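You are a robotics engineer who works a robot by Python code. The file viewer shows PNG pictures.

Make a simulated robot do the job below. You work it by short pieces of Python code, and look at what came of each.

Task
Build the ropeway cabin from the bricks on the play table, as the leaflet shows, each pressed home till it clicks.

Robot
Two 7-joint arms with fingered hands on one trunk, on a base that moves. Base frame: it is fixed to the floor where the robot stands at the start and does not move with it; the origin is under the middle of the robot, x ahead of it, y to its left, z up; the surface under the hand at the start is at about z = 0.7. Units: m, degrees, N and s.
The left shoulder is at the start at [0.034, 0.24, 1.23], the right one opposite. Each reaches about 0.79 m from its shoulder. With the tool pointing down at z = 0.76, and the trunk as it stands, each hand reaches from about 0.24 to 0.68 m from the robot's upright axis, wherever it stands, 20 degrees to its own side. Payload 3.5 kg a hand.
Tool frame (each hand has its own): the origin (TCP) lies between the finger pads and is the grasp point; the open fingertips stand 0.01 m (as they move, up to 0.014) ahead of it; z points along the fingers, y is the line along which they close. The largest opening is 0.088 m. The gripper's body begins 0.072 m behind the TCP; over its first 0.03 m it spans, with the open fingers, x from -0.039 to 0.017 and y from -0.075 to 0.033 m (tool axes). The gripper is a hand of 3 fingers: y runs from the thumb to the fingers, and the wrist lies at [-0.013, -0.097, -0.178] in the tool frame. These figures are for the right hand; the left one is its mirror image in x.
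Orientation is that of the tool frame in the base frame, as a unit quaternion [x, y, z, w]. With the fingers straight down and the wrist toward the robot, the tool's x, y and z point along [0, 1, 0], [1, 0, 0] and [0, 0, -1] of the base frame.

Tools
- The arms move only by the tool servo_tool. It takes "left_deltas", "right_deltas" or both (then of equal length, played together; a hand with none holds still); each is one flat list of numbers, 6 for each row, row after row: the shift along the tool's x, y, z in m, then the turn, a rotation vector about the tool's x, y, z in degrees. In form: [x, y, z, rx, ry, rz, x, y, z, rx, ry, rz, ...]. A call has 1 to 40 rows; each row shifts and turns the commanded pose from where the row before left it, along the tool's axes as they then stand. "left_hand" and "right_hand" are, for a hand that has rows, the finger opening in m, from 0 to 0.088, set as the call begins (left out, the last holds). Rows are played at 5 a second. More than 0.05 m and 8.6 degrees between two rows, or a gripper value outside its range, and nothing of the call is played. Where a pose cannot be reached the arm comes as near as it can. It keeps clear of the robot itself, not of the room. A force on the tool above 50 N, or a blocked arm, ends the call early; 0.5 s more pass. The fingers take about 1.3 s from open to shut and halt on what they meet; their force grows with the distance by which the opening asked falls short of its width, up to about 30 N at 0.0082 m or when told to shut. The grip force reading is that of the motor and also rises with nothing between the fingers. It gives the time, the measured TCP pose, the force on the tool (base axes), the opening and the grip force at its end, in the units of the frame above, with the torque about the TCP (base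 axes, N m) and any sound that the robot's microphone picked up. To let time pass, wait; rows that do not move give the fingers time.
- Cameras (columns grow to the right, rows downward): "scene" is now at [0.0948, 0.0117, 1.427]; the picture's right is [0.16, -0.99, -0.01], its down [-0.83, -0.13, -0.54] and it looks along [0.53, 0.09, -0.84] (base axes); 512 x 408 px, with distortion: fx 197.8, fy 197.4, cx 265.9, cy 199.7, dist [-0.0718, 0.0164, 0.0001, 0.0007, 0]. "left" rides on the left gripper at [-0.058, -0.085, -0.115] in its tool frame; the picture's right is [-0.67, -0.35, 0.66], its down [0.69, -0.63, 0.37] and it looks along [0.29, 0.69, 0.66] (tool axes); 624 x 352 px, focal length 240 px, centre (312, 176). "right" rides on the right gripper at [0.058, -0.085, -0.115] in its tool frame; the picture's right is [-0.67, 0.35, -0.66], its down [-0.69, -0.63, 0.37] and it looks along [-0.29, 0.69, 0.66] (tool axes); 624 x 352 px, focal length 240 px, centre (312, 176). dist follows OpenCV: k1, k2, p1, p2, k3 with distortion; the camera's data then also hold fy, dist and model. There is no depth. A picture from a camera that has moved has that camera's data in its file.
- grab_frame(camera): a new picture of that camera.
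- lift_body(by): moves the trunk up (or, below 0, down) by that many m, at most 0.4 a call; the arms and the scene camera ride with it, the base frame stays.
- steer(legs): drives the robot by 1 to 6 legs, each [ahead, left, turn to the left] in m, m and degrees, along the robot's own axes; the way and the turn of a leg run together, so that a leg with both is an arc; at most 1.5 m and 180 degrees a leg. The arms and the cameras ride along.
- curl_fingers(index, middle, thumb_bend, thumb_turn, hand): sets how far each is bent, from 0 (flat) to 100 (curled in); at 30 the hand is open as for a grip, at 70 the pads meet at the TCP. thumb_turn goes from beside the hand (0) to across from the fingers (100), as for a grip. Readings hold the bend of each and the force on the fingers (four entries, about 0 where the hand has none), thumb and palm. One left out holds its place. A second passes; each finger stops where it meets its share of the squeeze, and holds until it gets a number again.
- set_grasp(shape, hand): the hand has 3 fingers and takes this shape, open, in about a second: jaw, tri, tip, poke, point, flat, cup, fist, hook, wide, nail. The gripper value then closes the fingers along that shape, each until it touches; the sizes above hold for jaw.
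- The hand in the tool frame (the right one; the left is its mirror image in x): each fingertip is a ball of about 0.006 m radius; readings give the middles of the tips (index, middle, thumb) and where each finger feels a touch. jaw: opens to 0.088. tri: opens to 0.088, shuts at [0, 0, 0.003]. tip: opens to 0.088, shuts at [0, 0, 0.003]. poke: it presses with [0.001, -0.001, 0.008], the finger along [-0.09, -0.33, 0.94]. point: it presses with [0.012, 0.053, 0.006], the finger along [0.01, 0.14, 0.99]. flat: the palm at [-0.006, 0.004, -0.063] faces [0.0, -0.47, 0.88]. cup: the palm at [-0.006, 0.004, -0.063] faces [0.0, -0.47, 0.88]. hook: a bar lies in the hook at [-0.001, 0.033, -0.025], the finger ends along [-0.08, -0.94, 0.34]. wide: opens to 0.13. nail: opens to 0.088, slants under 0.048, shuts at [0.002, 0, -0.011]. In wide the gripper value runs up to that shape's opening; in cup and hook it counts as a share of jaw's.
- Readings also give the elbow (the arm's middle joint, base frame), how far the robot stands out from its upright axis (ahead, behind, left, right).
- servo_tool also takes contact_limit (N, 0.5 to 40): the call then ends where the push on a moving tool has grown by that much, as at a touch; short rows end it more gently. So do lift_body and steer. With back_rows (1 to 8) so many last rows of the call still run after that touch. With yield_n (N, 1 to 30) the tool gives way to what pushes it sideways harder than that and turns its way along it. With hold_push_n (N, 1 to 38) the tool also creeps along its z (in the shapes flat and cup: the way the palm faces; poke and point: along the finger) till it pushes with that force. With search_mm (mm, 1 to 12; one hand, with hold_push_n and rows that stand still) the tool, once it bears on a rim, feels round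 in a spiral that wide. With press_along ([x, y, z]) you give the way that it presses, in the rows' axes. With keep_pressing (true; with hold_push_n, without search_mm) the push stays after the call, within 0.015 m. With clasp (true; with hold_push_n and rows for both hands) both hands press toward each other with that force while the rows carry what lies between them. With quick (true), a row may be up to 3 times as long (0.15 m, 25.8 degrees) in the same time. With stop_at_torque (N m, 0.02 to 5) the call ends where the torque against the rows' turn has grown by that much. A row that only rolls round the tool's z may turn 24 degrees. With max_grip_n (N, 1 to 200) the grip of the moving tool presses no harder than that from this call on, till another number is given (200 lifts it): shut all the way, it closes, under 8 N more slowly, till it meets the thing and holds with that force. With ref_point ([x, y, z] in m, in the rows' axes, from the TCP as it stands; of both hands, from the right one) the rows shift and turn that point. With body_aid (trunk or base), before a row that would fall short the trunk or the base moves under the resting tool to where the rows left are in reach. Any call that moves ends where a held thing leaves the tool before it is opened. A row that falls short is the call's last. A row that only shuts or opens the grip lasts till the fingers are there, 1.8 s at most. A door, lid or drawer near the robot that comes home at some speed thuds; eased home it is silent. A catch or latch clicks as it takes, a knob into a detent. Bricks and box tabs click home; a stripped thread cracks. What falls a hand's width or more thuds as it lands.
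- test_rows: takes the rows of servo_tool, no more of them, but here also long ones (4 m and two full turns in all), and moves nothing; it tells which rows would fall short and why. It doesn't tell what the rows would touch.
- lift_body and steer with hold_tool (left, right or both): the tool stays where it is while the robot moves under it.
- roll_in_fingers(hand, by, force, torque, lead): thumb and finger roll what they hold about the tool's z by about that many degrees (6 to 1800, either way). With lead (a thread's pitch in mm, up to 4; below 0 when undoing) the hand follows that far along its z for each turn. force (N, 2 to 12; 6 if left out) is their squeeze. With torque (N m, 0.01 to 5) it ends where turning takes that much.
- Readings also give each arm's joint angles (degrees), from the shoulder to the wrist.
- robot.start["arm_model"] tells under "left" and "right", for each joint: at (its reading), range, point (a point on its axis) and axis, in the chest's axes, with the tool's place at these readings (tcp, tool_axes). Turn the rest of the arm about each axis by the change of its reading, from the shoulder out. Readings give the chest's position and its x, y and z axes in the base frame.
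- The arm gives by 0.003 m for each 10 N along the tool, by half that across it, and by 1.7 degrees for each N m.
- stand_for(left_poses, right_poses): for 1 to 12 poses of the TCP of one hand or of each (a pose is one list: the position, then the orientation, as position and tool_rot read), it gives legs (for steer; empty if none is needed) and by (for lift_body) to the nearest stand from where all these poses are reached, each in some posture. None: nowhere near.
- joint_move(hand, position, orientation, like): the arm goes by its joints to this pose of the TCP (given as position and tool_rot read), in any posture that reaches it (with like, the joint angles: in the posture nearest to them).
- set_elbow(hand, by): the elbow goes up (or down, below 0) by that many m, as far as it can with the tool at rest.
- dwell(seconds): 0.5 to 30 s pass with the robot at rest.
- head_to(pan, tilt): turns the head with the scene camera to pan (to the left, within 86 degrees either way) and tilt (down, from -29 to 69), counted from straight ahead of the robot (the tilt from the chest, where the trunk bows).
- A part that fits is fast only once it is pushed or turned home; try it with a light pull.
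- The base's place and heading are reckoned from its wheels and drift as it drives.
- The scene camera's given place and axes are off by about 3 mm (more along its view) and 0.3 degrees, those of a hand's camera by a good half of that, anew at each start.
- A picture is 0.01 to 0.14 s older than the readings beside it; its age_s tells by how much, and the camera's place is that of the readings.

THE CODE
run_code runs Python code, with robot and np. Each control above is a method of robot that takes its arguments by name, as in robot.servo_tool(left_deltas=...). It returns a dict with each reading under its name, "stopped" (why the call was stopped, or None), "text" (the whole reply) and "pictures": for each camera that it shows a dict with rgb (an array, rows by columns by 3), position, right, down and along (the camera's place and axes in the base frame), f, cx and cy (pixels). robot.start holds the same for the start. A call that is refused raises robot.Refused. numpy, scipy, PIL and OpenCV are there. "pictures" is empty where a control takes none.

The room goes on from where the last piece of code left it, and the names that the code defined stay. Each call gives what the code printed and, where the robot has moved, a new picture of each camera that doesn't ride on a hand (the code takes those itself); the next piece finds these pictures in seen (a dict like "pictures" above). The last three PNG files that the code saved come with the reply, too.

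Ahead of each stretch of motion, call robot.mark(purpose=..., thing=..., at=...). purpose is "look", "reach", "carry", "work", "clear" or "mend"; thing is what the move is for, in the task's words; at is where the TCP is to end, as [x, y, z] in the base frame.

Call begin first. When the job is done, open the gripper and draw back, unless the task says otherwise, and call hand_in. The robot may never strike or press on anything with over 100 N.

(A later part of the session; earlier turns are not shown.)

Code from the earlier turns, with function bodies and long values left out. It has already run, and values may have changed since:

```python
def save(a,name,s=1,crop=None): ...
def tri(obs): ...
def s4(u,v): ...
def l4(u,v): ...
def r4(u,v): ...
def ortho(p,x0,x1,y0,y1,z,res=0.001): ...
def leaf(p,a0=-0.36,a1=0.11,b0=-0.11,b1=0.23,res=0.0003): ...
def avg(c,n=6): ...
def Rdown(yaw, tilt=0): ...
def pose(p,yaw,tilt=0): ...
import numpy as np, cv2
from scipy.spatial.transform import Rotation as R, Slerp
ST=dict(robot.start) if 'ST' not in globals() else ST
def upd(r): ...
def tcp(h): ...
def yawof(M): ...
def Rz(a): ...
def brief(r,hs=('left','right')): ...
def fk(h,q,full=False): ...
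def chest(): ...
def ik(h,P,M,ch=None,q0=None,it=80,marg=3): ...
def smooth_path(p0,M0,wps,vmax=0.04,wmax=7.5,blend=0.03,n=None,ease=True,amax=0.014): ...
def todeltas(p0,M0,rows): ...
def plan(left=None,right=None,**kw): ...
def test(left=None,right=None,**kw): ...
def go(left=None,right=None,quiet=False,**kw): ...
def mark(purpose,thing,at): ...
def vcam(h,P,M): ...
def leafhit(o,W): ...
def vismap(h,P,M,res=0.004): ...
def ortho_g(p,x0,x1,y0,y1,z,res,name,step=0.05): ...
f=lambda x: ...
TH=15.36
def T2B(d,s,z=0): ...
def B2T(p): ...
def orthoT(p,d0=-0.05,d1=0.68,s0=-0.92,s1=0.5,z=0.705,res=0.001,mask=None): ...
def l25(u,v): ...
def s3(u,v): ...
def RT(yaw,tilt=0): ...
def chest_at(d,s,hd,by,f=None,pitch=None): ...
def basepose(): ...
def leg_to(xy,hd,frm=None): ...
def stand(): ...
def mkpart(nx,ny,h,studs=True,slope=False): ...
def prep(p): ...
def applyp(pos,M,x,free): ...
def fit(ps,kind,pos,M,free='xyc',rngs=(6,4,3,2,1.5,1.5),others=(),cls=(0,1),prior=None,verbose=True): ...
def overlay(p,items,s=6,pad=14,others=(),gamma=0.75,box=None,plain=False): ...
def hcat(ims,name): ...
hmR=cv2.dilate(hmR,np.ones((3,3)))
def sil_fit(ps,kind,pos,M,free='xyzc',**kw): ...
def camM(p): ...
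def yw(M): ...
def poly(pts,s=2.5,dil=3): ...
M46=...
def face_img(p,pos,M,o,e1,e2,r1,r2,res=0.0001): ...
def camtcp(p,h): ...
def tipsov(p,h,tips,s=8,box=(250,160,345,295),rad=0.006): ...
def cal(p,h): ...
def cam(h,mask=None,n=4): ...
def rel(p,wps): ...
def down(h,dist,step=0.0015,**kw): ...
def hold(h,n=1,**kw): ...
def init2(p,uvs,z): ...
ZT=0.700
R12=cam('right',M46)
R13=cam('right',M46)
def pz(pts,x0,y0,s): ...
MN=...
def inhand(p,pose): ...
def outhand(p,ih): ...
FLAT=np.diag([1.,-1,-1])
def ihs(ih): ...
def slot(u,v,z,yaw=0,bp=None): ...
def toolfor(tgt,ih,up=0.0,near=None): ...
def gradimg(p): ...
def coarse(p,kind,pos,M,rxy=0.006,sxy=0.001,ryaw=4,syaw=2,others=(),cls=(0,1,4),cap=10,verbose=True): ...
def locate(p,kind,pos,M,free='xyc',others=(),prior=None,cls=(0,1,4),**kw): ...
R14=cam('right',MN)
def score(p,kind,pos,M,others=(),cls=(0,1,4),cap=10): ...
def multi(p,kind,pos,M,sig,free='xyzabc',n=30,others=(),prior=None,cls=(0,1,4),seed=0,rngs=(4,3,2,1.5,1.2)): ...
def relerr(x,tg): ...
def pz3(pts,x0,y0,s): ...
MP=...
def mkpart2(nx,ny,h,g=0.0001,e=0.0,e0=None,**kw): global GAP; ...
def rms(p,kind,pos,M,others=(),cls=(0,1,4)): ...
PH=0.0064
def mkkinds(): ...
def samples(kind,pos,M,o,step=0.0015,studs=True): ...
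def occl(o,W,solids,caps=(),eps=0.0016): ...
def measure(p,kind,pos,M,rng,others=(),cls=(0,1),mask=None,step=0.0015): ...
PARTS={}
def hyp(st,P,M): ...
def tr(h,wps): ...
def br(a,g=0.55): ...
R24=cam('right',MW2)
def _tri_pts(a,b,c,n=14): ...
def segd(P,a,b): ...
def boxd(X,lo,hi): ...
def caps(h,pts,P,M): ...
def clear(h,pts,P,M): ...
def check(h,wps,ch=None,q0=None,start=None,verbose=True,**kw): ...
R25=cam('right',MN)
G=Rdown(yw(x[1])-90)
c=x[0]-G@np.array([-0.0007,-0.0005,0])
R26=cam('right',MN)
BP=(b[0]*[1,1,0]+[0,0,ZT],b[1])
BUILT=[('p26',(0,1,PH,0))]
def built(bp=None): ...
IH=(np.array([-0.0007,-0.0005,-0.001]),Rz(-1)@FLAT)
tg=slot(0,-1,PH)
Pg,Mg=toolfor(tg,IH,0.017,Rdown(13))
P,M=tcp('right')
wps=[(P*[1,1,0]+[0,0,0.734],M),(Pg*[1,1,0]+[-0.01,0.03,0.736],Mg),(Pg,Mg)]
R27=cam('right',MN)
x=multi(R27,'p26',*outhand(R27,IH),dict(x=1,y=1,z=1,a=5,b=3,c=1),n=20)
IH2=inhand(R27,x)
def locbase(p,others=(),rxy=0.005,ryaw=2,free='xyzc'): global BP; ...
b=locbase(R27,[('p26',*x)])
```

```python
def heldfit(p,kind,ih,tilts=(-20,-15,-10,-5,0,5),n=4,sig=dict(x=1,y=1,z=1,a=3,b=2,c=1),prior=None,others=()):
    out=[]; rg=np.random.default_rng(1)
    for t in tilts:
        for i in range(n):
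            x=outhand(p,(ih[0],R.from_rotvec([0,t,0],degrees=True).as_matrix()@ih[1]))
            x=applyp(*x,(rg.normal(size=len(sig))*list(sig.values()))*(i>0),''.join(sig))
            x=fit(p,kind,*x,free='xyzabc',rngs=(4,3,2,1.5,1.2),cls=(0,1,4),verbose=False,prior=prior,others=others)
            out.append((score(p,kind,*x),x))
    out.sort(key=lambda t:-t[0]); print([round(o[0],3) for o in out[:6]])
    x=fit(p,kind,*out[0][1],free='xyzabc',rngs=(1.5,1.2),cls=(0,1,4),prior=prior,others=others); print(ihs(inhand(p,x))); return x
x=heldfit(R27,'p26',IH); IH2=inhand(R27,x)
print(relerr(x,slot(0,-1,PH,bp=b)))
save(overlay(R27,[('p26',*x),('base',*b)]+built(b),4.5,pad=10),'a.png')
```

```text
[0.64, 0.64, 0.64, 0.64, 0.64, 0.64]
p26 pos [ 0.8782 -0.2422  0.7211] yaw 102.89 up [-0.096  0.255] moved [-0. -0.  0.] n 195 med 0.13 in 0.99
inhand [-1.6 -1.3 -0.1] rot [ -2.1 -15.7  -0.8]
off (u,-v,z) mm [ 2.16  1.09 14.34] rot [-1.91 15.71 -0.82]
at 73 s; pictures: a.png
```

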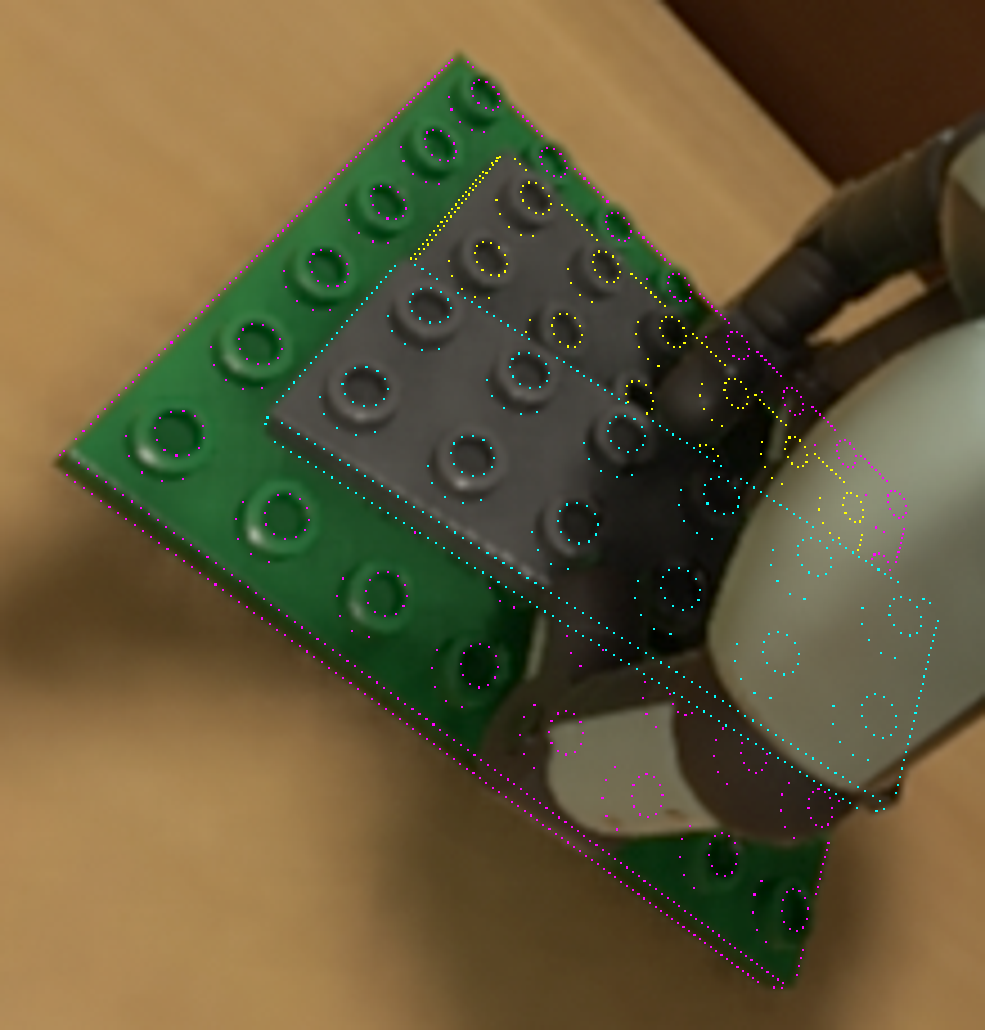

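```python
tg=slot(0,-1,PH,bp=b); tg=(tg[0]+tg[1]@np.array([0.0002,0.0003,0]),tg[1])
Pg,Mg=toolfor(tg,IH2,0.0048,R27['M'])
go(right=rel(R27,[(Pg,Mg)]),vmax=0.02,amax=0.01,wmax=4.5); print(ST['right_fingertips'])
R28=cam('right',MN)
x=heldfit(R28,'p26',IH2,tilts=(-4,0,4)); b=locbase(R28,[('p26',*x)])
print(relerr(x,slot(0,-1,PH,bp=b)))
save(overlay(R28,[('p26',*x),('base',*b)]+built(b),4.5,pad=10),'a.png')
```

```text
t 74.4 stopped None {'right_touch': [[0.0014, 0.0162, -0.0059], None, [-0.0015, -0.0176, -0.0045]], "right joints allow a turn about the tool's z of": [80.0, -110.0]}
  right [ 0.879  -0.241   0.7109] yaw 13.2 z [-0.097  0.254 -0.962] F [1.2, 0.1, 2.1] M [0.06, -0.05, -0.03] op 0.0251 g 4.3 ff [9.8, 0.0, 0.0, 0.0, 5.6, 0.1]
   err mm [ 0.1  1.2 -0.2] deg [-0.11 -0.04 -0.21] q [-0.2, 56.8, 22.4, 95.2, 69.5, -68.3, 57.7] n 6
[[0.0018, 0.0184, -0.0102], [-0.0089, -0.0025, -0.0472], [0.0006, -0.0215, -0.0106]]
[0.62, 0.62, 0.62, 0.62, 0.62, 0.62]
p26 pos [ 0.8774 -0.2413  0.712 ] yaw 104.07 up [-0.     0.023] moved [-0. -0.  0.] n 193 med 0.12 in 0.98
inhand [-1.6 -1.3 -0.4] rot [ -1.6 -17.   -1.1]
coarse base score 0.46 shift [-2.  3.] yaw 0.0
base pos [ 0.8934 -0.2373  0.7004] yaw 104.17 up [0. 0.] moved [ 0.1 -0.2  0.4] n 407 med 0.17 in 0.98
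off (u,-v,z) mm [0.05 0.47 5.24] rot [ 0.32  1.29 -0.11]
at 74 s; pictures: scene, a.png
```

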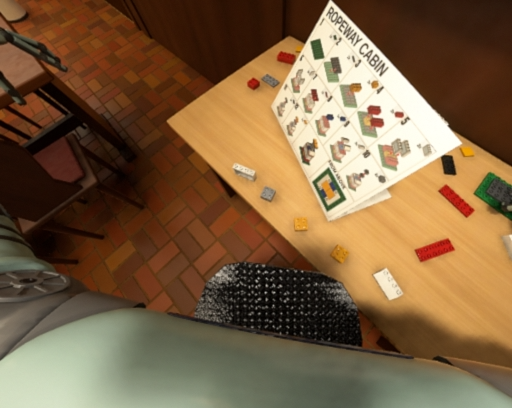

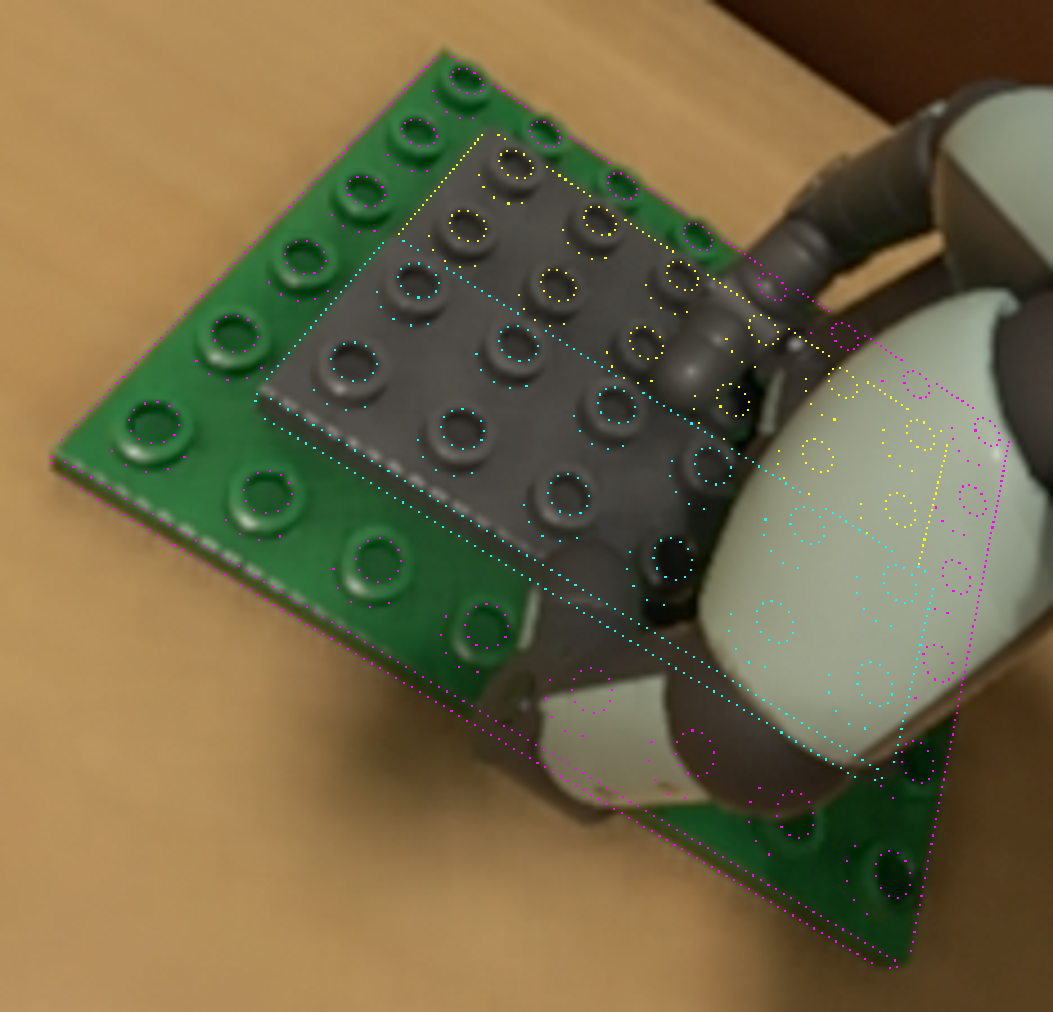

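```python
POKE=np.array([0.0025,-0.0012,0.0085])
c=slot(0,-1,PH,bp=b)[0]*[1,1,0]; G=Rdown(yw(b[1])-90)
mark('clear','second dark grey 2x6 plate',c+[0,0,0.74])
P,M=tcp('right')
rows=[(P+[0,0,0.0006],M),(P+[0,0,0.003],M)]+smooth_path(P+[0,0,0.003],M,rel(R28,[(R28['tcp']+[0,0,0.014],R28['M']),(c+[0,0,0.742]-G@POKE*[1,1,0],G)]),vmax=0.02,amax=0.01,blend=0.008)
r=upd(robot.servo_tool(right_deltas=todeltas(P,M,rows),right_hand=0.037)); brief(r,['right'])
r=upd(robot.set_grasp(shape='poke',hand='right')); print(ST['right_fingertips'])
R29=cam('right',MP)
b=locbase(R29,[('p26',*slot(0,-1,PH+0.004))]); x=fit(R29,'p26',*slot(0,-1,PH+0.004,bp=b),free='xyzabc',rngs=(3,2,1.5,1.2),cls=(0,1,4))
print(relerr(x,slot(0,-1,PH,bp=b)))
save(overlay(R29,[('p26',*x),('base',*b)]+built(b),4,pad=10),'a.png')
```

```text
t 77.0 stopped None {"right joints allow a turn about the tool's z of": [70.0, -140.0]}
  right [ 0.8809 -0.2457  0.7403] yaw 14.2 z [ 0.001  0.002 -1.   ] F [0.0, 0.1, -0.3] M [0.02, -0.01, 0.03] op 0.0386 g 0.1 ff [0.0, 0.0, 0.1, 0.1, 0.0, 0.0]
[[0.0014, 0.006, 0.0045], [-0.0086, -0.0029, -0.0354], [0.0105, 0.0028, -0.0335]]
coarse base score 0.32 shift [ 5. -1.] yaw -1.0
base pos [ 0.8997 -0.2381  0.6996] yaw 104.04 up [0. 0.] moved [ 1.3  0.2 -0.4] n 471 med 0.07 in 0.97
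p26 pos [ 0.8817 -0.242   0.7159] yaw 103.53 up [-0.092  0.   ] moved [-2.5 -0.   5.9] n 283 med 0.04 in 0.95
off (u,-v,z) mm [0.55 2.42 9.86] rot [-5.11  1.28 -0.46]
at 79 s; pictures: scene, a.png
```

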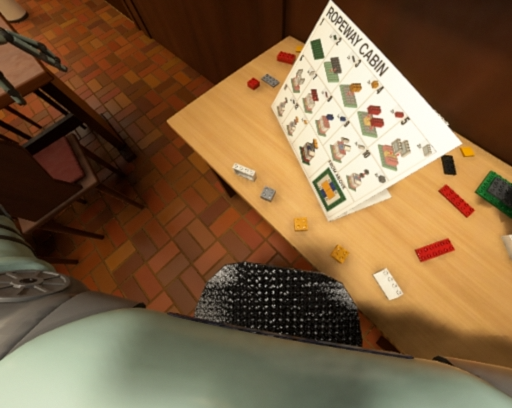

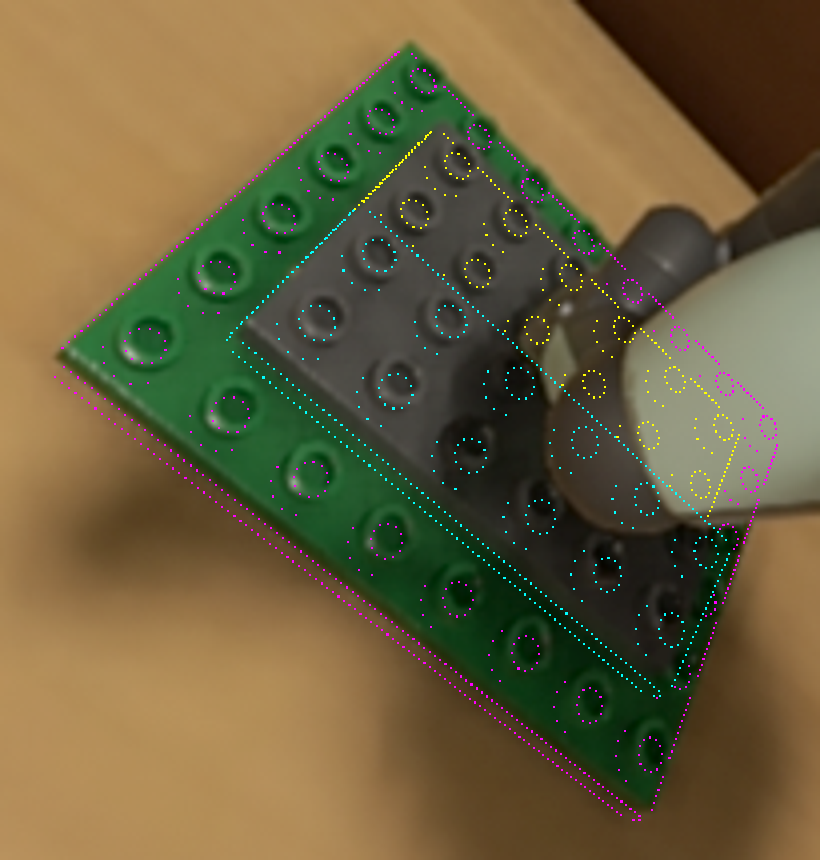

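```python
b=locbase(R29,[('p26',*slot(0,-1,PH+0.004))],rxy=0.012,ryaw=4); x=multi(R29,'p26',*slot(0,-1,PH+0.004,bp=b),dict(x=1.5,y=1.5,z=1,a=2,b=2,c=1),n=10)
print(relerr(x,slot(0,-1,PH,bp=b)))
save(overlay(R29,[('p26',*x),('base',*b)]+built(b),4,pad=10),'a.png')
```

```text
coarse base score 0.52 shift [2. 1.] yaw 0.0
base pos [ 0.9015 -0.2376  0.7001] yaw 103.96 up [0. 0.] moved [-0.2 -0.5  0.1] n 473 med 0.17 in 0.98
p26 scores [0.59, 0.59, 0.59, 0.59, 0.59, 0.59]
p26 pos [ 0.8855 -0.2413  0.7109] yaw 103.85 up [0.013 0.018] moved [ 0. -0. -0.] n 263 med 0.10 in 0.99
off (u,-v,z) mm [0.25 0.41 4.4 ] rot [ 0.96  0.83 -0.12]
at 79 s; pictures: a.png
```

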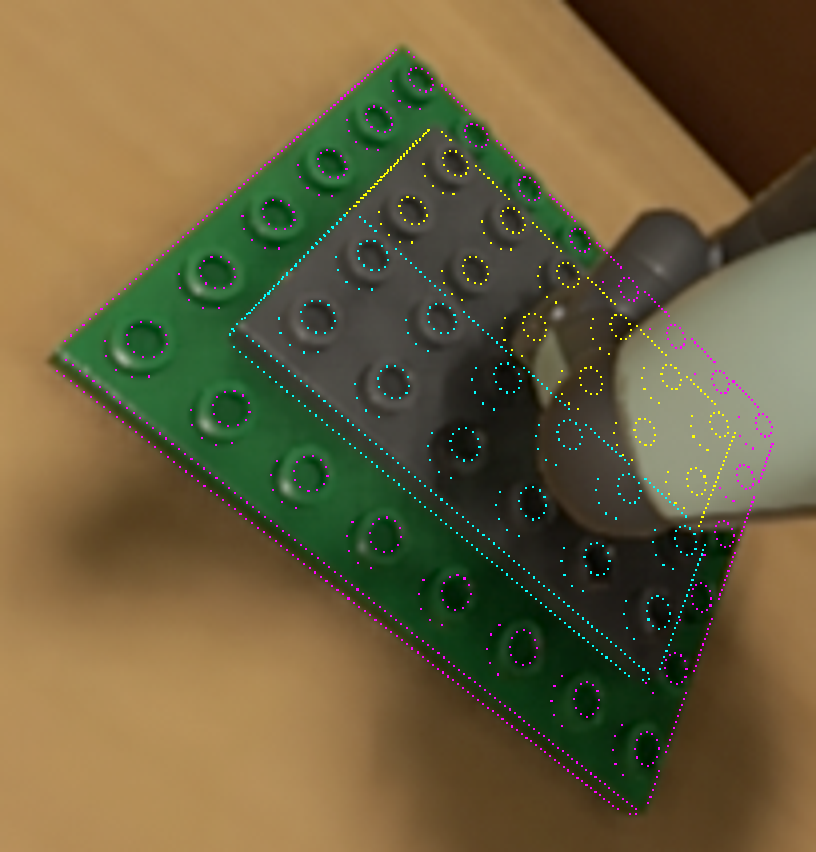

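```python
c=x[0]*[1,1,0]; ztop=x[0][2]+PH
mark('work','second dark grey 2x6 plate',c+[0,0,0.722])
go(right=rel(R29,[(c+[0,0,ztop+0.0135]-G@np.array([0.002,0.001,0]),G)]),vmax=0.008,amax=0.005); print(ST['right_fingertips'])
r=hold('right',7,hold_push_n=34,press_along=[0,0,1]); print(ST['right_fingertips'])
R30=cam('right',MP)
b=locbase(R30,[('p26',*slot(0,-1,PH))],rxy=0.008,ryaw=2); x=multi(R30,'p26',*slot(0,-1,PH+0.001,bp=b),dict(x=1,y=1,z=1,a=2,b=2,c=1),n=8)
print(relerr(x,slot(0,-1,PH,bp=b)))
save(overlay(R30,[('p26',*x),('base',*b)]+built(b),4,pad=10),'a.png')
```

```text
t 79.5 stopped None {"right joints allow a turn about the tool's z of": [80.0, -130.0]}
  right [ 0.8836 -0.2433  0.731 ] yaw 14.2 z [-0.006 -0.005 -1.   ] F [-0.7, 0.2, 1.0] M [-0.02, 0.01, 0.0] op 0.0001 g 0.0 ff [0.1, 0.1, 0.1, 0.1, 0.1, 0.1]
   err mm [-0.6  0.8  1. ] deg [-0.25  0.34  0.12] q [2.6, 63.4, 16.3, 99.8, 62.3, -80.0, 67.3] n 3
[[0.0022, -0.0009, 0.0035], [-0.0085, -0.0034, -0.0387], [0.0054, -0.0033, -0.034]]
t 81.4 stopped None {'left_mean force': [0.15, -0.34, -0.16], 'right_mean force': [4.2, -3.51, 21.11], 'right_touch': [[0.0049, 0.001, 0.0068], None, None], "right joints allow a turn about the tool's z of": [130.0, -120.0], 'heard': 'click'}
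  right [ 0.8857 -0.2434  0.7207] yaw 14.2 z [ 0.011  0.001 -1.   ] F [5.5, -7.9, 33.2] M [0.1, -0.05, -0.04] op 0.0001 g 0.0 ff [33.2, 0.0, 0.0, 0.0, 0.1, 0.0]
[[0.0016, -0.0027, 0.001], [-0.0085, -0.0034, -0.0387], [0.0054, -0.0033, -0.034]]
coarse base score 0.53 shift [-1.  0.] yaw 0.0
base pos [ 0.9004 -0.2376  0.7003] yaw 103.99 up [0. 0.] moved [-0.1  0.   0.3] n 461 med 0.13 in 0.97
p26 scores [0.662, 0.662, 0.662, 0.662, 0.662, 0.662]
p26 pos [ 0.8852 -0.2415  0.706 ] yaw 103.51 up [-0.    0.01] moved [ 0. -0. -0.] n 222 med 0.12 in 0.99
off (u,-v,z) mm [-0.09 -0.26 -0.68] rot [ 0.12  0.57 -0.49]
at 81 s; pictures: scene, a.png
```

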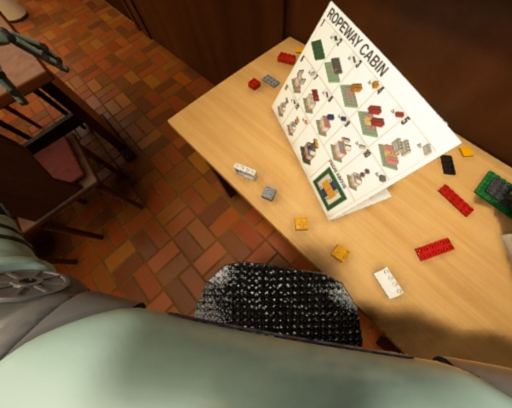

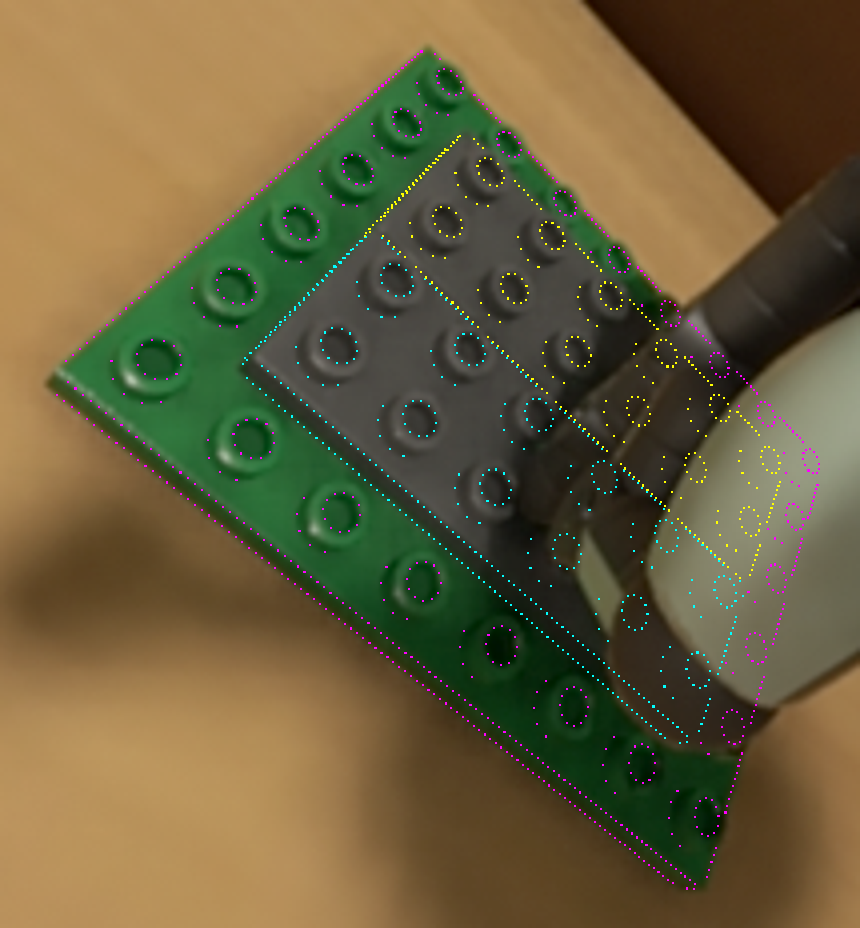

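```python
BUILT.append(('p26',(0,-1,PH,0)))
CH=[(0,-0.0125,1.231,3.53),(-0.18,0.057,1.04,16.35)]
def chest_at(d,s,hd,by):
    a=sorted(CH); xs=[c[0] for c in a]
    def ip(k):
        ys=[c[k] for c in a]
        if by<xs[0]: return ys[0]+(by-xs[0])*(ys[1]-ys[0])/(xs[1]-xs[0])
        if by>xs[-1]: return ys[-1]+(by-xs[-1])*(ys[-1]-ys[-2])/(xs[-1]-xs[-2])
        return np.interp(by,xs,ys)
    Mz=Rz(hd+TH); return T2B(d,s,ip(2))+Mz@np.array([ip(1),0,0]), Mz@R.from_euler('y',ip(3),degrees=True).as_matrix()
st=stand()
print(B2T(BP[0]),yw(BP[1])-TH)
for by in (-0.12,-0.09,-0.06):
    ch=chest_at(*st,by); print('by',by)
    P,M=tcp('right'); s0=(P+[0,0,0.06],M)
    q,e,_=ik('right',*s0,ch)
    for y in (0,90,):
        q1,_,_=check('right',[(T2B(0.25,-0.36,0.78),RT(y/2+10)),(T2B(0.066,-0.24,0.76),RT(y)),(T2B(0.066,-0.24,0.715),RT(y))],ch,q,s0)
    check('right',[(slot(0,-1,0.03)[0],RT(89))],ch,q,s0)
```

```text
[ 0.51032483 -0.4676112   0.7       ] 88.63281045467151
by -0.12
check right ikerr 0.0282 {'leaf': (0.057, 'palm'), 'table': (0.057, 'up'), 'sill': (0.123, 'wr'), 'wall': (0.097, 'palm')} q [-35. -19. -37. 133. -34. -82.  67.] elbow [-0.24 -0.45  0.88]
check right ikerr 0.0228 {'leaf': (0.053, 'palm'), 'table': (0.068, 'up'), 'sill': (0.122, 'wr'), 'wall': (0.096, 'palm')} q [ -21.  -20.   -3.  139.   55. -113.  -29.] elbow [-0.187 -0.433  0.841]
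check right ikerr 0.0003 {'leaf': (0.216, 'cam'), 'table': (0.095, 'wr'), 'sill': (0.07, 'fore'), 'wall': (0.07, 'fore')} q [ 32.  59.   3.  41. 120. -97. -61.] elbow [ 0.223 -0.56   0.962]
by -0.09
check right ikerr 0.0003 {'leaf': (0.057, 'palm'), 'table': (0.08, 'wr'), 'sill': (0.123, 'wr'), 'wall': (0.097, 'palm')} q [  -8.   13.  -48.  128.    1. -122.  117.] elbow [-0.065 -0.533  0.841]
check right ikerr 0.0002 {'leaf': (0.053, 'palm'), 'table': (0.08, 'wr'), 'sill': (0.122, 'wr'), 'wall': (0.096, 'palm')} q [ -2.  44. -38. 133.  43. -66.  17.] elbow [ 0.063 -0.624  0.902]
check right ikerr 0.0003 {'leaf': (0.216, 'cam'), 'table': (0.095, 'wr'), 'sill': (0.07, 'fore'), 'wall': (0.07, 'fore')} q [ 42.  55.  -1.  19. 116. -95. -74.] elbow [ 0.238 -0.519  1.005]
by -0.06
check right ikerr 0.0002 {'leaf': (0.057, 'palm'), 'table': (0.08, 'wr'), 'sill': (0.123, 'wr'), 'wall': (0.097, 'palm')} q [ -12.   10.  -44.  121.   -6. -110.  110.] elbow [-0.09  -0.533  0.874]
check right ikerr 0.0002 {'leaf': (0.053, 'palm'), 'table': (0.08, 'wr'), 'sill': (0.122, 'wr'), 'wall': (0.096, 'palm')} q [ -2.  43. -40. 125.  42. -60.  13.] elbow [ 0.056 -0.621  0.929]
check right ikerr 0.0163 {'leaf': (0.216, 'cam'), 'table': (0.095, 'wr'), 'sill': (0.073, 'fore'), 'wall': (0.074, 'wr')} q [ 49.  50.  19.   4.  90. -90. -86.] elbow [ 0.225 -0.512  1.024]
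at 81 s; pictures: none, as the robot has not moved
```

```python
mark('clear','second dark grey 2x6 plate',[0.885,-0.243,0.785])
r=upd(robot.lift_body(by=0.08)); brief(r); print(ST['chest position'],ST['chest axes'],ST['trunk travel left (down, up)'])
r=upd(robot.set_grasp(shape='jaw',hand='right'))
def chrec():
    cp,cM=chest(); p0,h0=basepose(); v=Rz(-h0)@(cp-np.r_[p0,0]); by=-0.306-ST['trunk travel left (down, up)'][0]
    return (round(by,3),round(v[0],4),round(v[2],4),round(np.degrees(np.arcsin(-cM[2,0])),2))
print(chrec()); CH.append(chrec())
P,M=tcp('right')
for nm,w in dict(y2=[(T2B(0.24,-0.38,0.79),RT(35)),(T2B(0.06,-0.22,0.775),RT(48)),(T2B(0.052,-0.127,0.76),RT(48)),(T2B(0.052,-0.127,0.713),RT(48))],
   y1=[(T2B(0.24,-0.40,0.78),RT(60)),(T2B(0.066,-0.24,0.76),RT(90)),(T2B(0.066,-0.24,0.713),RT(90))],
   pl=[(slot(0,-1,0.05)[0],RT(89)),(slot(0,-1,0.025)[0],RT(89))],pl2=[(slot(0,1,0.05)[0],RT(89)),(slot(0,1,0.025)[0],RT(89))]).items():
    print(nm); check('right',w); test(right=w)
R31=cam('right',hmR)
b=locbase(R31)
save(overlay(R31,[('base',*b)]+built(b),6,pad=10,plain=True),'a.png')
```

```text
t 83.0 stopped None {}
  left [0.0232 0.4212 1.0522] yaw 32.4 z [ 0.004 -0.    -1.   ] F [-0.1, 0.7, 0.8] M [0.01, -0.01, 0.01] op 0.0876 g 0.1 ff [0.0, 0.1, 0.0, 0.0, 0.0, 0.0]
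  right [ 0.8842 -0.2434  0.7836] yaw 14.2 z [-0.002 -0.003 -1.   ] F [0.3, 0.0, -0.4] M [-0.02, 0.01, -0.01] op 0.0001 g 0.0 ff [0.1, 0.0, 0.1, 0.0, 0.1, 0.0]
[0.1554, -0.245, 1.1288] [[0.6013, 0.7821, -0.1633], [-0.7928, 0.6094, -0.0004], [0.0992, 0.1297, 0.9866]] [-0.207, 0.248]
(-0.099, np.float64(0.0242), np.float64(1.1292), np.float64(9.38))
y2
check right ikerr 0.0258 {'leaf': (0.05, 'palm'), 'table': (0.078, 'wr'), 'sill': (0.12, 'wr'), 'wall': (0.098, 'palm')} q [-21. -18. -31. 121.  -6. -75.  19.] elbow [-0.19  -0.424  0.865]
19 rows: right hand would fall short: row 10, 11, 12, 13, 14 (row 10: joint 4 at its end (1 is at the shoulder); short by 0.015 m and 1.0 degrees; another posture of the arm reaches the last pose; with body_aid the robot looks for a place from which the rows are in reach)
right fingertips at the last pose, as now bent (base frame): [[0.387, 0.015, 0.71], [0.398, 0.006, 0.709], [0.348, -0.072, 0.711]]
y1
check right ikerr 0.0004 {'leaf': (0.057, 'palm'), 'table': (0.078, 'wr'), 'sill': (0.119, 'wr'), 'wall': (0.097, 'palm')} q [-15.  21. -20. 133.  52. -83.  -5.] elbow [-0.059 -0.587  0.857]
18 rows: every row is in reach
right fingertips at the last pose, as now bent (base frame): [[0.395, -0.09, 0.71], [0.409, -0.089, 0.709], [0.425, -0.18, 0.711]]
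pl
check right ikerr 0.0003 {'leaf': (0.214, 'cam'), 'table': (0.09, 'wr'), 'sill': (0.056, 'fore'), 'wall': (0.07, 'fore')} q [ 43.  55.  -1.  17. 116. -96. -76.] elbow [ 0.241 -0.512  1.003]
15 rows: every row is in reach
right fingertips at the last pose, as now bent (base frame): [[0.869, -0.197, 0.723], [0.883, -0.196, 0.722], [0.897, -0.288, 0.723]]
pl2
check right ikerr 0.0240 {'leaf': (0.214, 'cam'), 'table': (0.09, 'wr'), 'sill': (0.043, 'fore'), 'wall': (0.042, 'wr')} q [ 52.  53.  37.   4.  73. -94. -83.] elbow [ 0.241 -0.501  0.998]
15 rows: right hand would fall short: row 13, 14, 15 (row 13: the arm is stretched; short by 0.005 m and 6.0 degrees; the last pose is in reach with the trunk moved by -0.15 m; with body_aid the robot looks for a place from which the rows are in reach)
right fingertips at the last pose, as now bent (base frame): [[0.9, -0.189, 0.722], [0.914, -0.188, 0.721], [0.928, -0.28, 0.723]]
coarse base score 0.49 shift [ 0. -1.] yaw 0.0
base pos [ 0.9    -0.2385  0.6994] yaw 103.97 up [0. 0.] moved [-0.4  0.1 -0.6] n 437 med 0.13 in 0.97
at 84 s; pictures: scene, a.png
```

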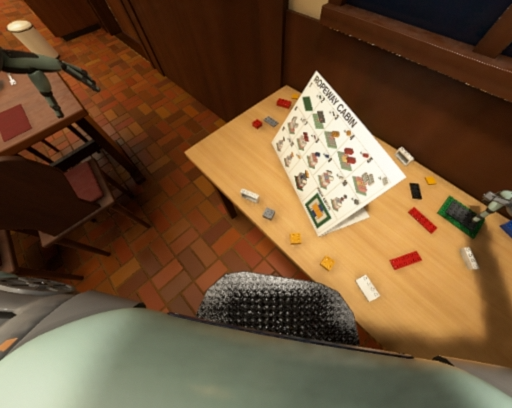

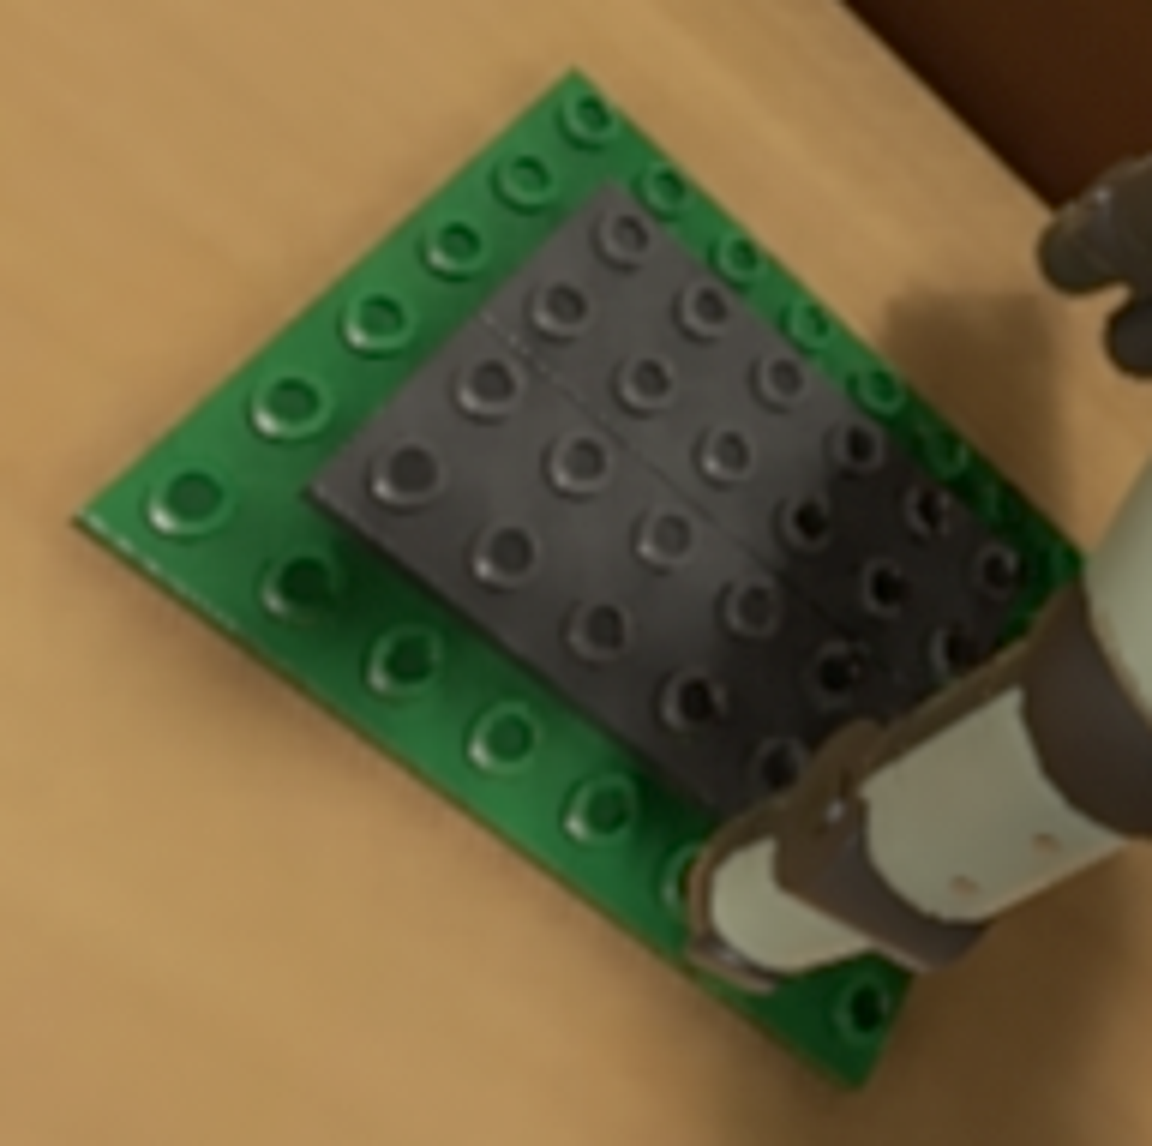

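```python
def hyptest(st,wps,h='right',start=None):
    W=[hyp(st,*w) for w in wps]
    rows=[]; p,M=tcp(h)
    if start is not None: W=[hyp(st,*start)]+W
    rows=smooth_path(p,M,W,vmax=0.07,wmax=14,amax=0.07)[:40]
    return tr(h,rows)[:260]
for st in [(-0.226,-0.38,37),(-0.215,-0.40,30),(-0.226,-0.43,37)]:
    print('==',st)
    s0=(slot(0,0,0.08)[0],RT(0))
    for nm,w in dict(y2=[(T2B(0.24,-0.38,0.78),RT(30)),(T2B(0.09,-0.25,0.765),RT(48)),(T2B(0.052,-0.127,0.755),RT(48)),(T2B(0.052,-0.127,0.713),RT(48))],
       y1=[(T2B(0.24,-0.40,0.78),RT(60)),(T2B(0.066,-0.24,0.76),RT(90)),(T2B(0.066,-0.24,0.713),RT(90))],
       pl=[(slot(0,-1,0.05)[0],RT(89)),(slot(0,-1,0.025)[0],RT(89))]).items():
        ch=chest_at(*st,-0.1); q,e,_=ik('right',*s0,ch); check('right',w,ch,q,s0); print('   ',nm,hyptest(st,w,start=s0))
```

```text
== (-0.226, -0.38, 37)
check right ikerr 0.0002 {'leaf': (0.044, 'palm'), 'table': (0.068, 'up'), 'sill': (0.11, 'wr'), 'wall': (0.081, 'palm')} q [  24.    8.  -55.  107.   19. -102.   84.] elbow [ 0.052 -0.484  0.835]
    y2 every row is in reach
check right ikerr 0.0002 {'leaf': (0.057, 'palm'), 'table': (0.078, 'wr'), 'sill': (0.109, 'wr'), 'wall': (0.08, 'palm')} q [ 14.  34. -46. 125.  43. -75.  29.] elbow [ 0.1   -0.622  0.864]
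    y1 every row is in reach
check right ikerr 0.0002 {'leaf': (0.226, 'cam'), 'table': (0.09, 'wr'), 'sill': (0.056, 'fore'), 'wall': (0.07, 'fore')} q [ 38.  51.  -7.  39. 114. -87. -61.] elbow [ 0.229 -0.602  0.975]
    pl every row is in reach
== (-0.215, -0.4, 30)
check right ikerr 0.0002 {'leaf': (0.044, 'palm'), 'table': (0.073, 'up'), 'sill': (0.11, 'wr'), 'wall': (0.081, 'palm')} q [ 32.   2. -61.  97.  21. -99.  84.] elbow [ 0.055 -0.486  0.847]
    y2 every row is in reach
check right ikerr 0.0002 {'leaf': (0.057, 'palm'), 'table': (0.078, 'wr'), 'sill': (0.109, 'wr'), 'wall': (0.08, 'palm')} q [ 23.  28. -54. 119.  44. -77.  29.] elbow [ 0.1   -0.621  0.857]
    y1 every row is in reach
check right ikerr 0.0002 {'leaf': (0.226, 'cam'), 'table': (0.09, 'wr'), 'sill': (0.056, 'fore'), 'wall': (0.07, 'fore')} q [ 49.  44. -15.  34. 110. -85. -60.] elbow [ 0.232 -0.613  0.979]
    pl every row is in reach
== (-0.226, -0.43, 37)
check right ikerr 0.0002 {'leaf': (0.044, 'palm'), 'table': (0.076, 'up'), 'sill': (0.11, 'wr'), 'wall': (0.081, 'palm')} q [  34.    4.  -57.   95.   22. -100.   88.] elbow [ 0.068 -0.483  0.852]
    y2 every row is in reach
check right ikerr 0.0002 {'leaf': (0.057, 'palm'), 'table': (0.078, 'wr'), 'sill': (0.109, 'wr'), 'wall': (0.08, 'palm')} q [ 22.  29. -50. 118.  43. -77.  33.] elbow [ 0.117 -0.62   0.859]
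    y1 every row is in reach
check right ikerr 0.0002 {'leaf': (0.226, 'cam'), 'table': (0.09, 'wr'), 'sill': (0.056, 'fore'), 'wall': (0.07, 'fore')} q [ 42.  49. -11.  40. 111. -83. -57.] elbow [ 0.234 -0.63   0.972]
    pl every row is in reach
at 84 s; pictures: scene
```

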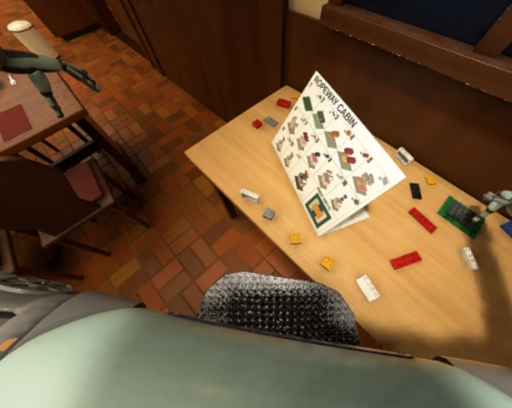

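```python
kd,pos,M=PARTS['y2']; 
mark('reach','yellow 2x2 brick',pos+[0,0,0.0175])
r=upd(robot.steer(legs=[leg_to(T2B(-0.226,-0.40),TH+37)])); print(stand(),r['stopped'])
pos=pos+[-0.001,0.004,0]; G=Rdown(yw(M))
wps=[(T2B(0.22,-0.42,0.78),RT(28)),(T2B(0.07,-0.25,0.77),RT(45)),(pos+[0,0,0.055],G)]
check('right',wps); test(right=wps)
go(right=wps,right_hand=0.052,blend=0.04); print(ST['right_fingertips'])
R32=cam('right',M46)
x=locate(R32,'b22',pos,M,rxy=0.012,ryaw=8,free='xyzc'); print(ihs(inhand(R32,x)))
save(overlay(R32,[('b22',*x)],2.5,box=(0,0,624,352)),'a.png')
```

```text
[-0.225 -0.397 37.14 ] None
check right ikerr 0.0002 {'leaf': (0.056, 'palm'), 'table': (0.066, 'up'), 'sill': (0.117, 'wr'), 'wall': (0.095, 'palm')} q [  27.    2.  -51.  107.   22. -109.   81.] elbow [ 0.04  -0.472  0.84 ]
20 rows: every row is in reach
right fingertips at the last pose, as now bent (base frame): [[0.384, 0.021, 0.752], [0.397, 0.016, 0.751], [0.345, -0.069, 0.753]]
t 90.6 stopped None {"right joints allow a turn about the tool's z of": [10.0, -310.0]}
  right [ 0.3684 -0.0254  0.7529] yaw 63.7 z [ 0.     0.002 -1.   ] F [0.1, -0.5, -0.9] M [0.03, 0.03, 0.0] op 0.0525 g 0.2 ff [0.0, 0.1, 0.0, 0.0, 0.1, 0.1]
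   err mm [ 1.3  0.7 -2.1] deg [ 0.11 -0.03  0.08] q [25.9, 2.3, -50.2, 107.6, 21.5, -109.0, 80.7] n 20
[[0.0048, 0.0318, 0.003], [-0.0091, 0.0326, 0.0025], [0.0, -0.0319, 0.0026]]
coarse b22 score 0.57 shift [0. 2.] yaw 0.0
b22 pos [ 0.3676 -0.0244  0.6993] yaw 62.99 up [0. 0.] moved [ 0.5 -0.3 -0.7] n 166 med 0.10 in 0.99
inhand [ 0.5 -0.  54.9] rot [0.1 0.  0.5]
at 91 s; pictures: scene, a.png
```

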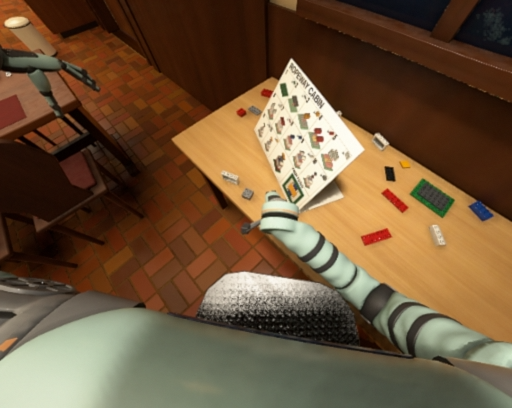

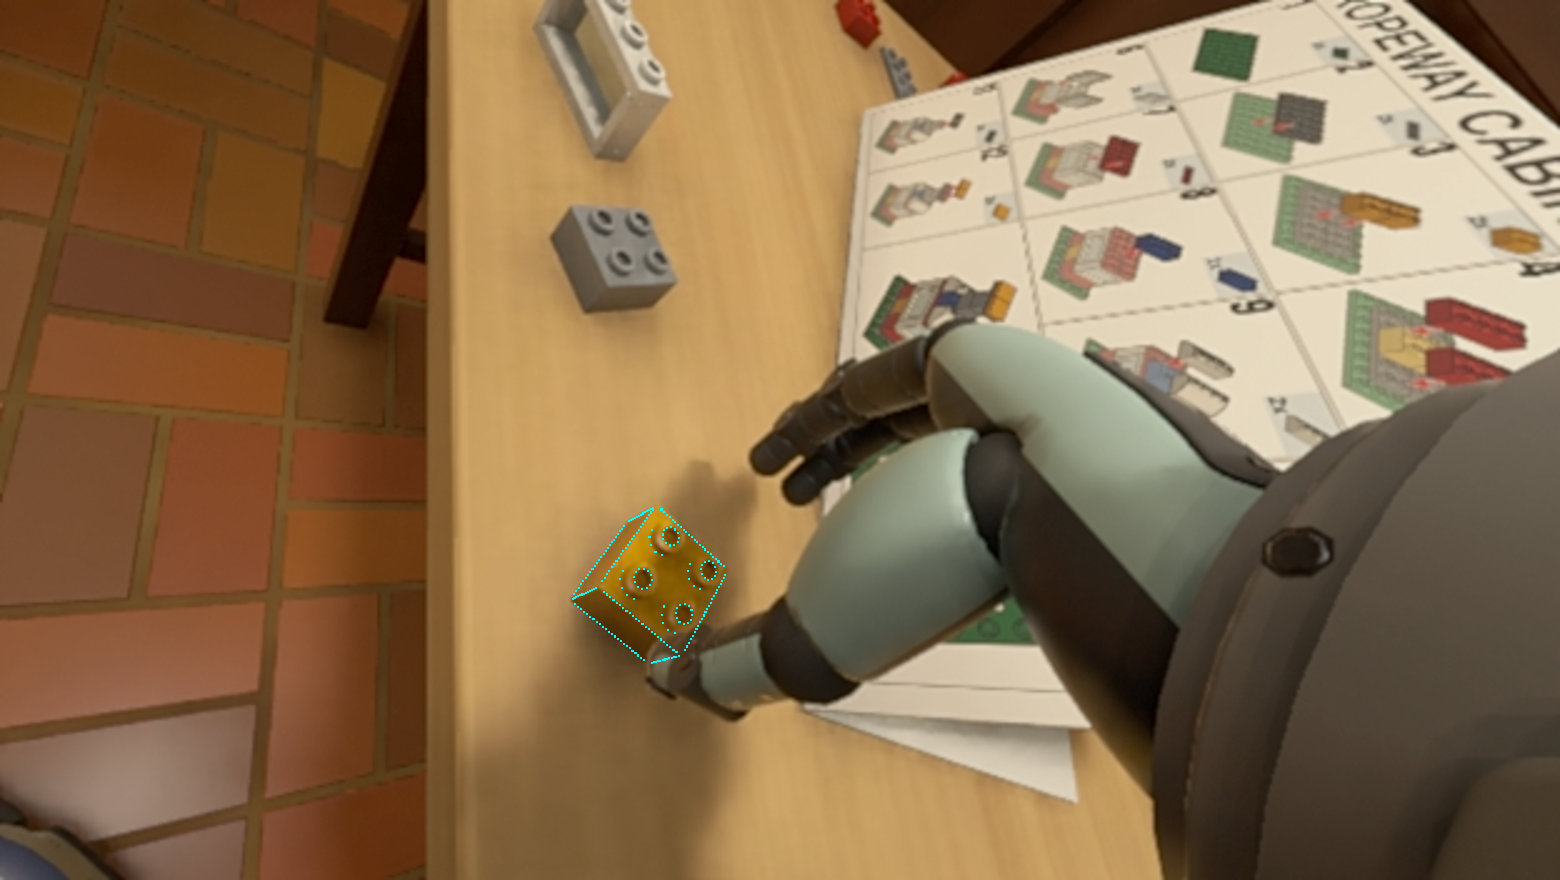

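```python
PARTS['gF']=('b22',)+locate(R32,'b22',*PARTS['gF'][1:],rxy=0.012,ryaw=8,cls=(0,1))
PARTS['WF']=('win',)+locate(R32,'win',*PARTS['WF'][1:],rxy=0.014,ryaw=6,cls=(0,1))
def nearest(yaw,ref,mod): return yaw+mod*round((ref-yaw)/mod)
G=Rdown(nearest(yw(x[1]),yawof(R32['M']),90)); c=x[0]-G@np.array([-0.001,0,0])
go(right=rel(R32,[(c+[0,0,0.0175],G)]),vmax=0.02,amax=0.008)
r=hold('right',2,right_hand=0.0,max_grip_n=20); print(ST['right_fingertips'])
M32=poly([(1560,340),(1275,440),(1095,340),(960,315),(840,358),(775,415),(725,485),(735,510),(765,545),(800,545),(785,595),(720,590),(680,595),(655,625),(660,665),(705,692),(745,707),(770,702),(830,708),(1000,610),(1060,700),(1150,800),(1160,880),(1560,880)])
R33=cam('right',M32)
x=locate(R33,'b22',*x,rxy=0.004,ryaw=4,syaw=1,free='xyzc'); IH=inhand(R33,x); print(ihs(IH))
im=overlay(R33,[('b22',*x)],7,pad=30)
save(im,'a.png')
```

```text
coarse b22 score 0.78 shift [0. 7.] yaw 0.0
b22 pos [0.3357 0.0906 0.7   ] yaw 35.69 up [0. 0.] moved [-0.4 -0.4  0. ] n 132 med 0.08 in 1.00
coarse win score 0.58 shift [-1.  5.] yaw 0.0
win pos [0.3097 0.1768 0.7   ] yaw 125.86 up [0. 0.] moved [-0.5  1.4  0. ] n 143 med 0.12 in 0.97
t 91.7 stopped None {"right joints allow a turn about the tool's z of": [20.0, -310.0]}
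  right [ 0.3658 -0.0238  0.7176] yaw 62.8 z [ 0.002 -0.    -1.   ] F [0.5, -0.4, -0.1] M [0.0, -0.02, 0.03] op 0.0525 g 0.1 ff [0.0, 0.0, 0.0, 0.0, 0.1, 0.1]
   err mm [-1.3  0.9  2.1] deg [-0.04 -0.17 -0.32] q [26.1, 4.3, -53.5, 101.9, 17.9, -101.3, 82.6] n 4
t 93.4 stopped None {'left_mean force': [-0.07, -0.07, -0.23], 'right_mean force': [0.16, 0.16, -0.03], 'right_touch': [[0.0045, 0.0144, 0.003], [-0.0086, 0.0154, 0.0029], [0.0007, -0.0179, 0.0022]], "right joints allow a turn about the tool's z of": [20.0, -310.0]}
  right [ 0.3661 -0.0241  0.7175] yaw 62.8 z [ 0.  0. -1.] F [0.3, 0.3, 0.1] M [-0.02, 0.0, 0.01] op 0.0252 g 20.3 ff [12.4, 6.3, 0.0, 0.1, 18.4, 0.1]
[[0.005, 0.0166, 0.0033], [-0.009, 0.0182, 0.003], [-0.0001, -0.0207, 0.0016]]
coarse b22 score 0.36 shift [ 0. -2.] yaw 2.0
b22 pos [ 0.3677 -0.0263  0.6988] yaw 65.26 up [0. 0.] moved [ 0.1  0.1 -0.5] n 86 med 0.09 in 0.99
inhand [-1.9 -0.3 18.6] rot [ 0.1  0.2 -2.3]
at 93 s; pictures: scene, a.png
```

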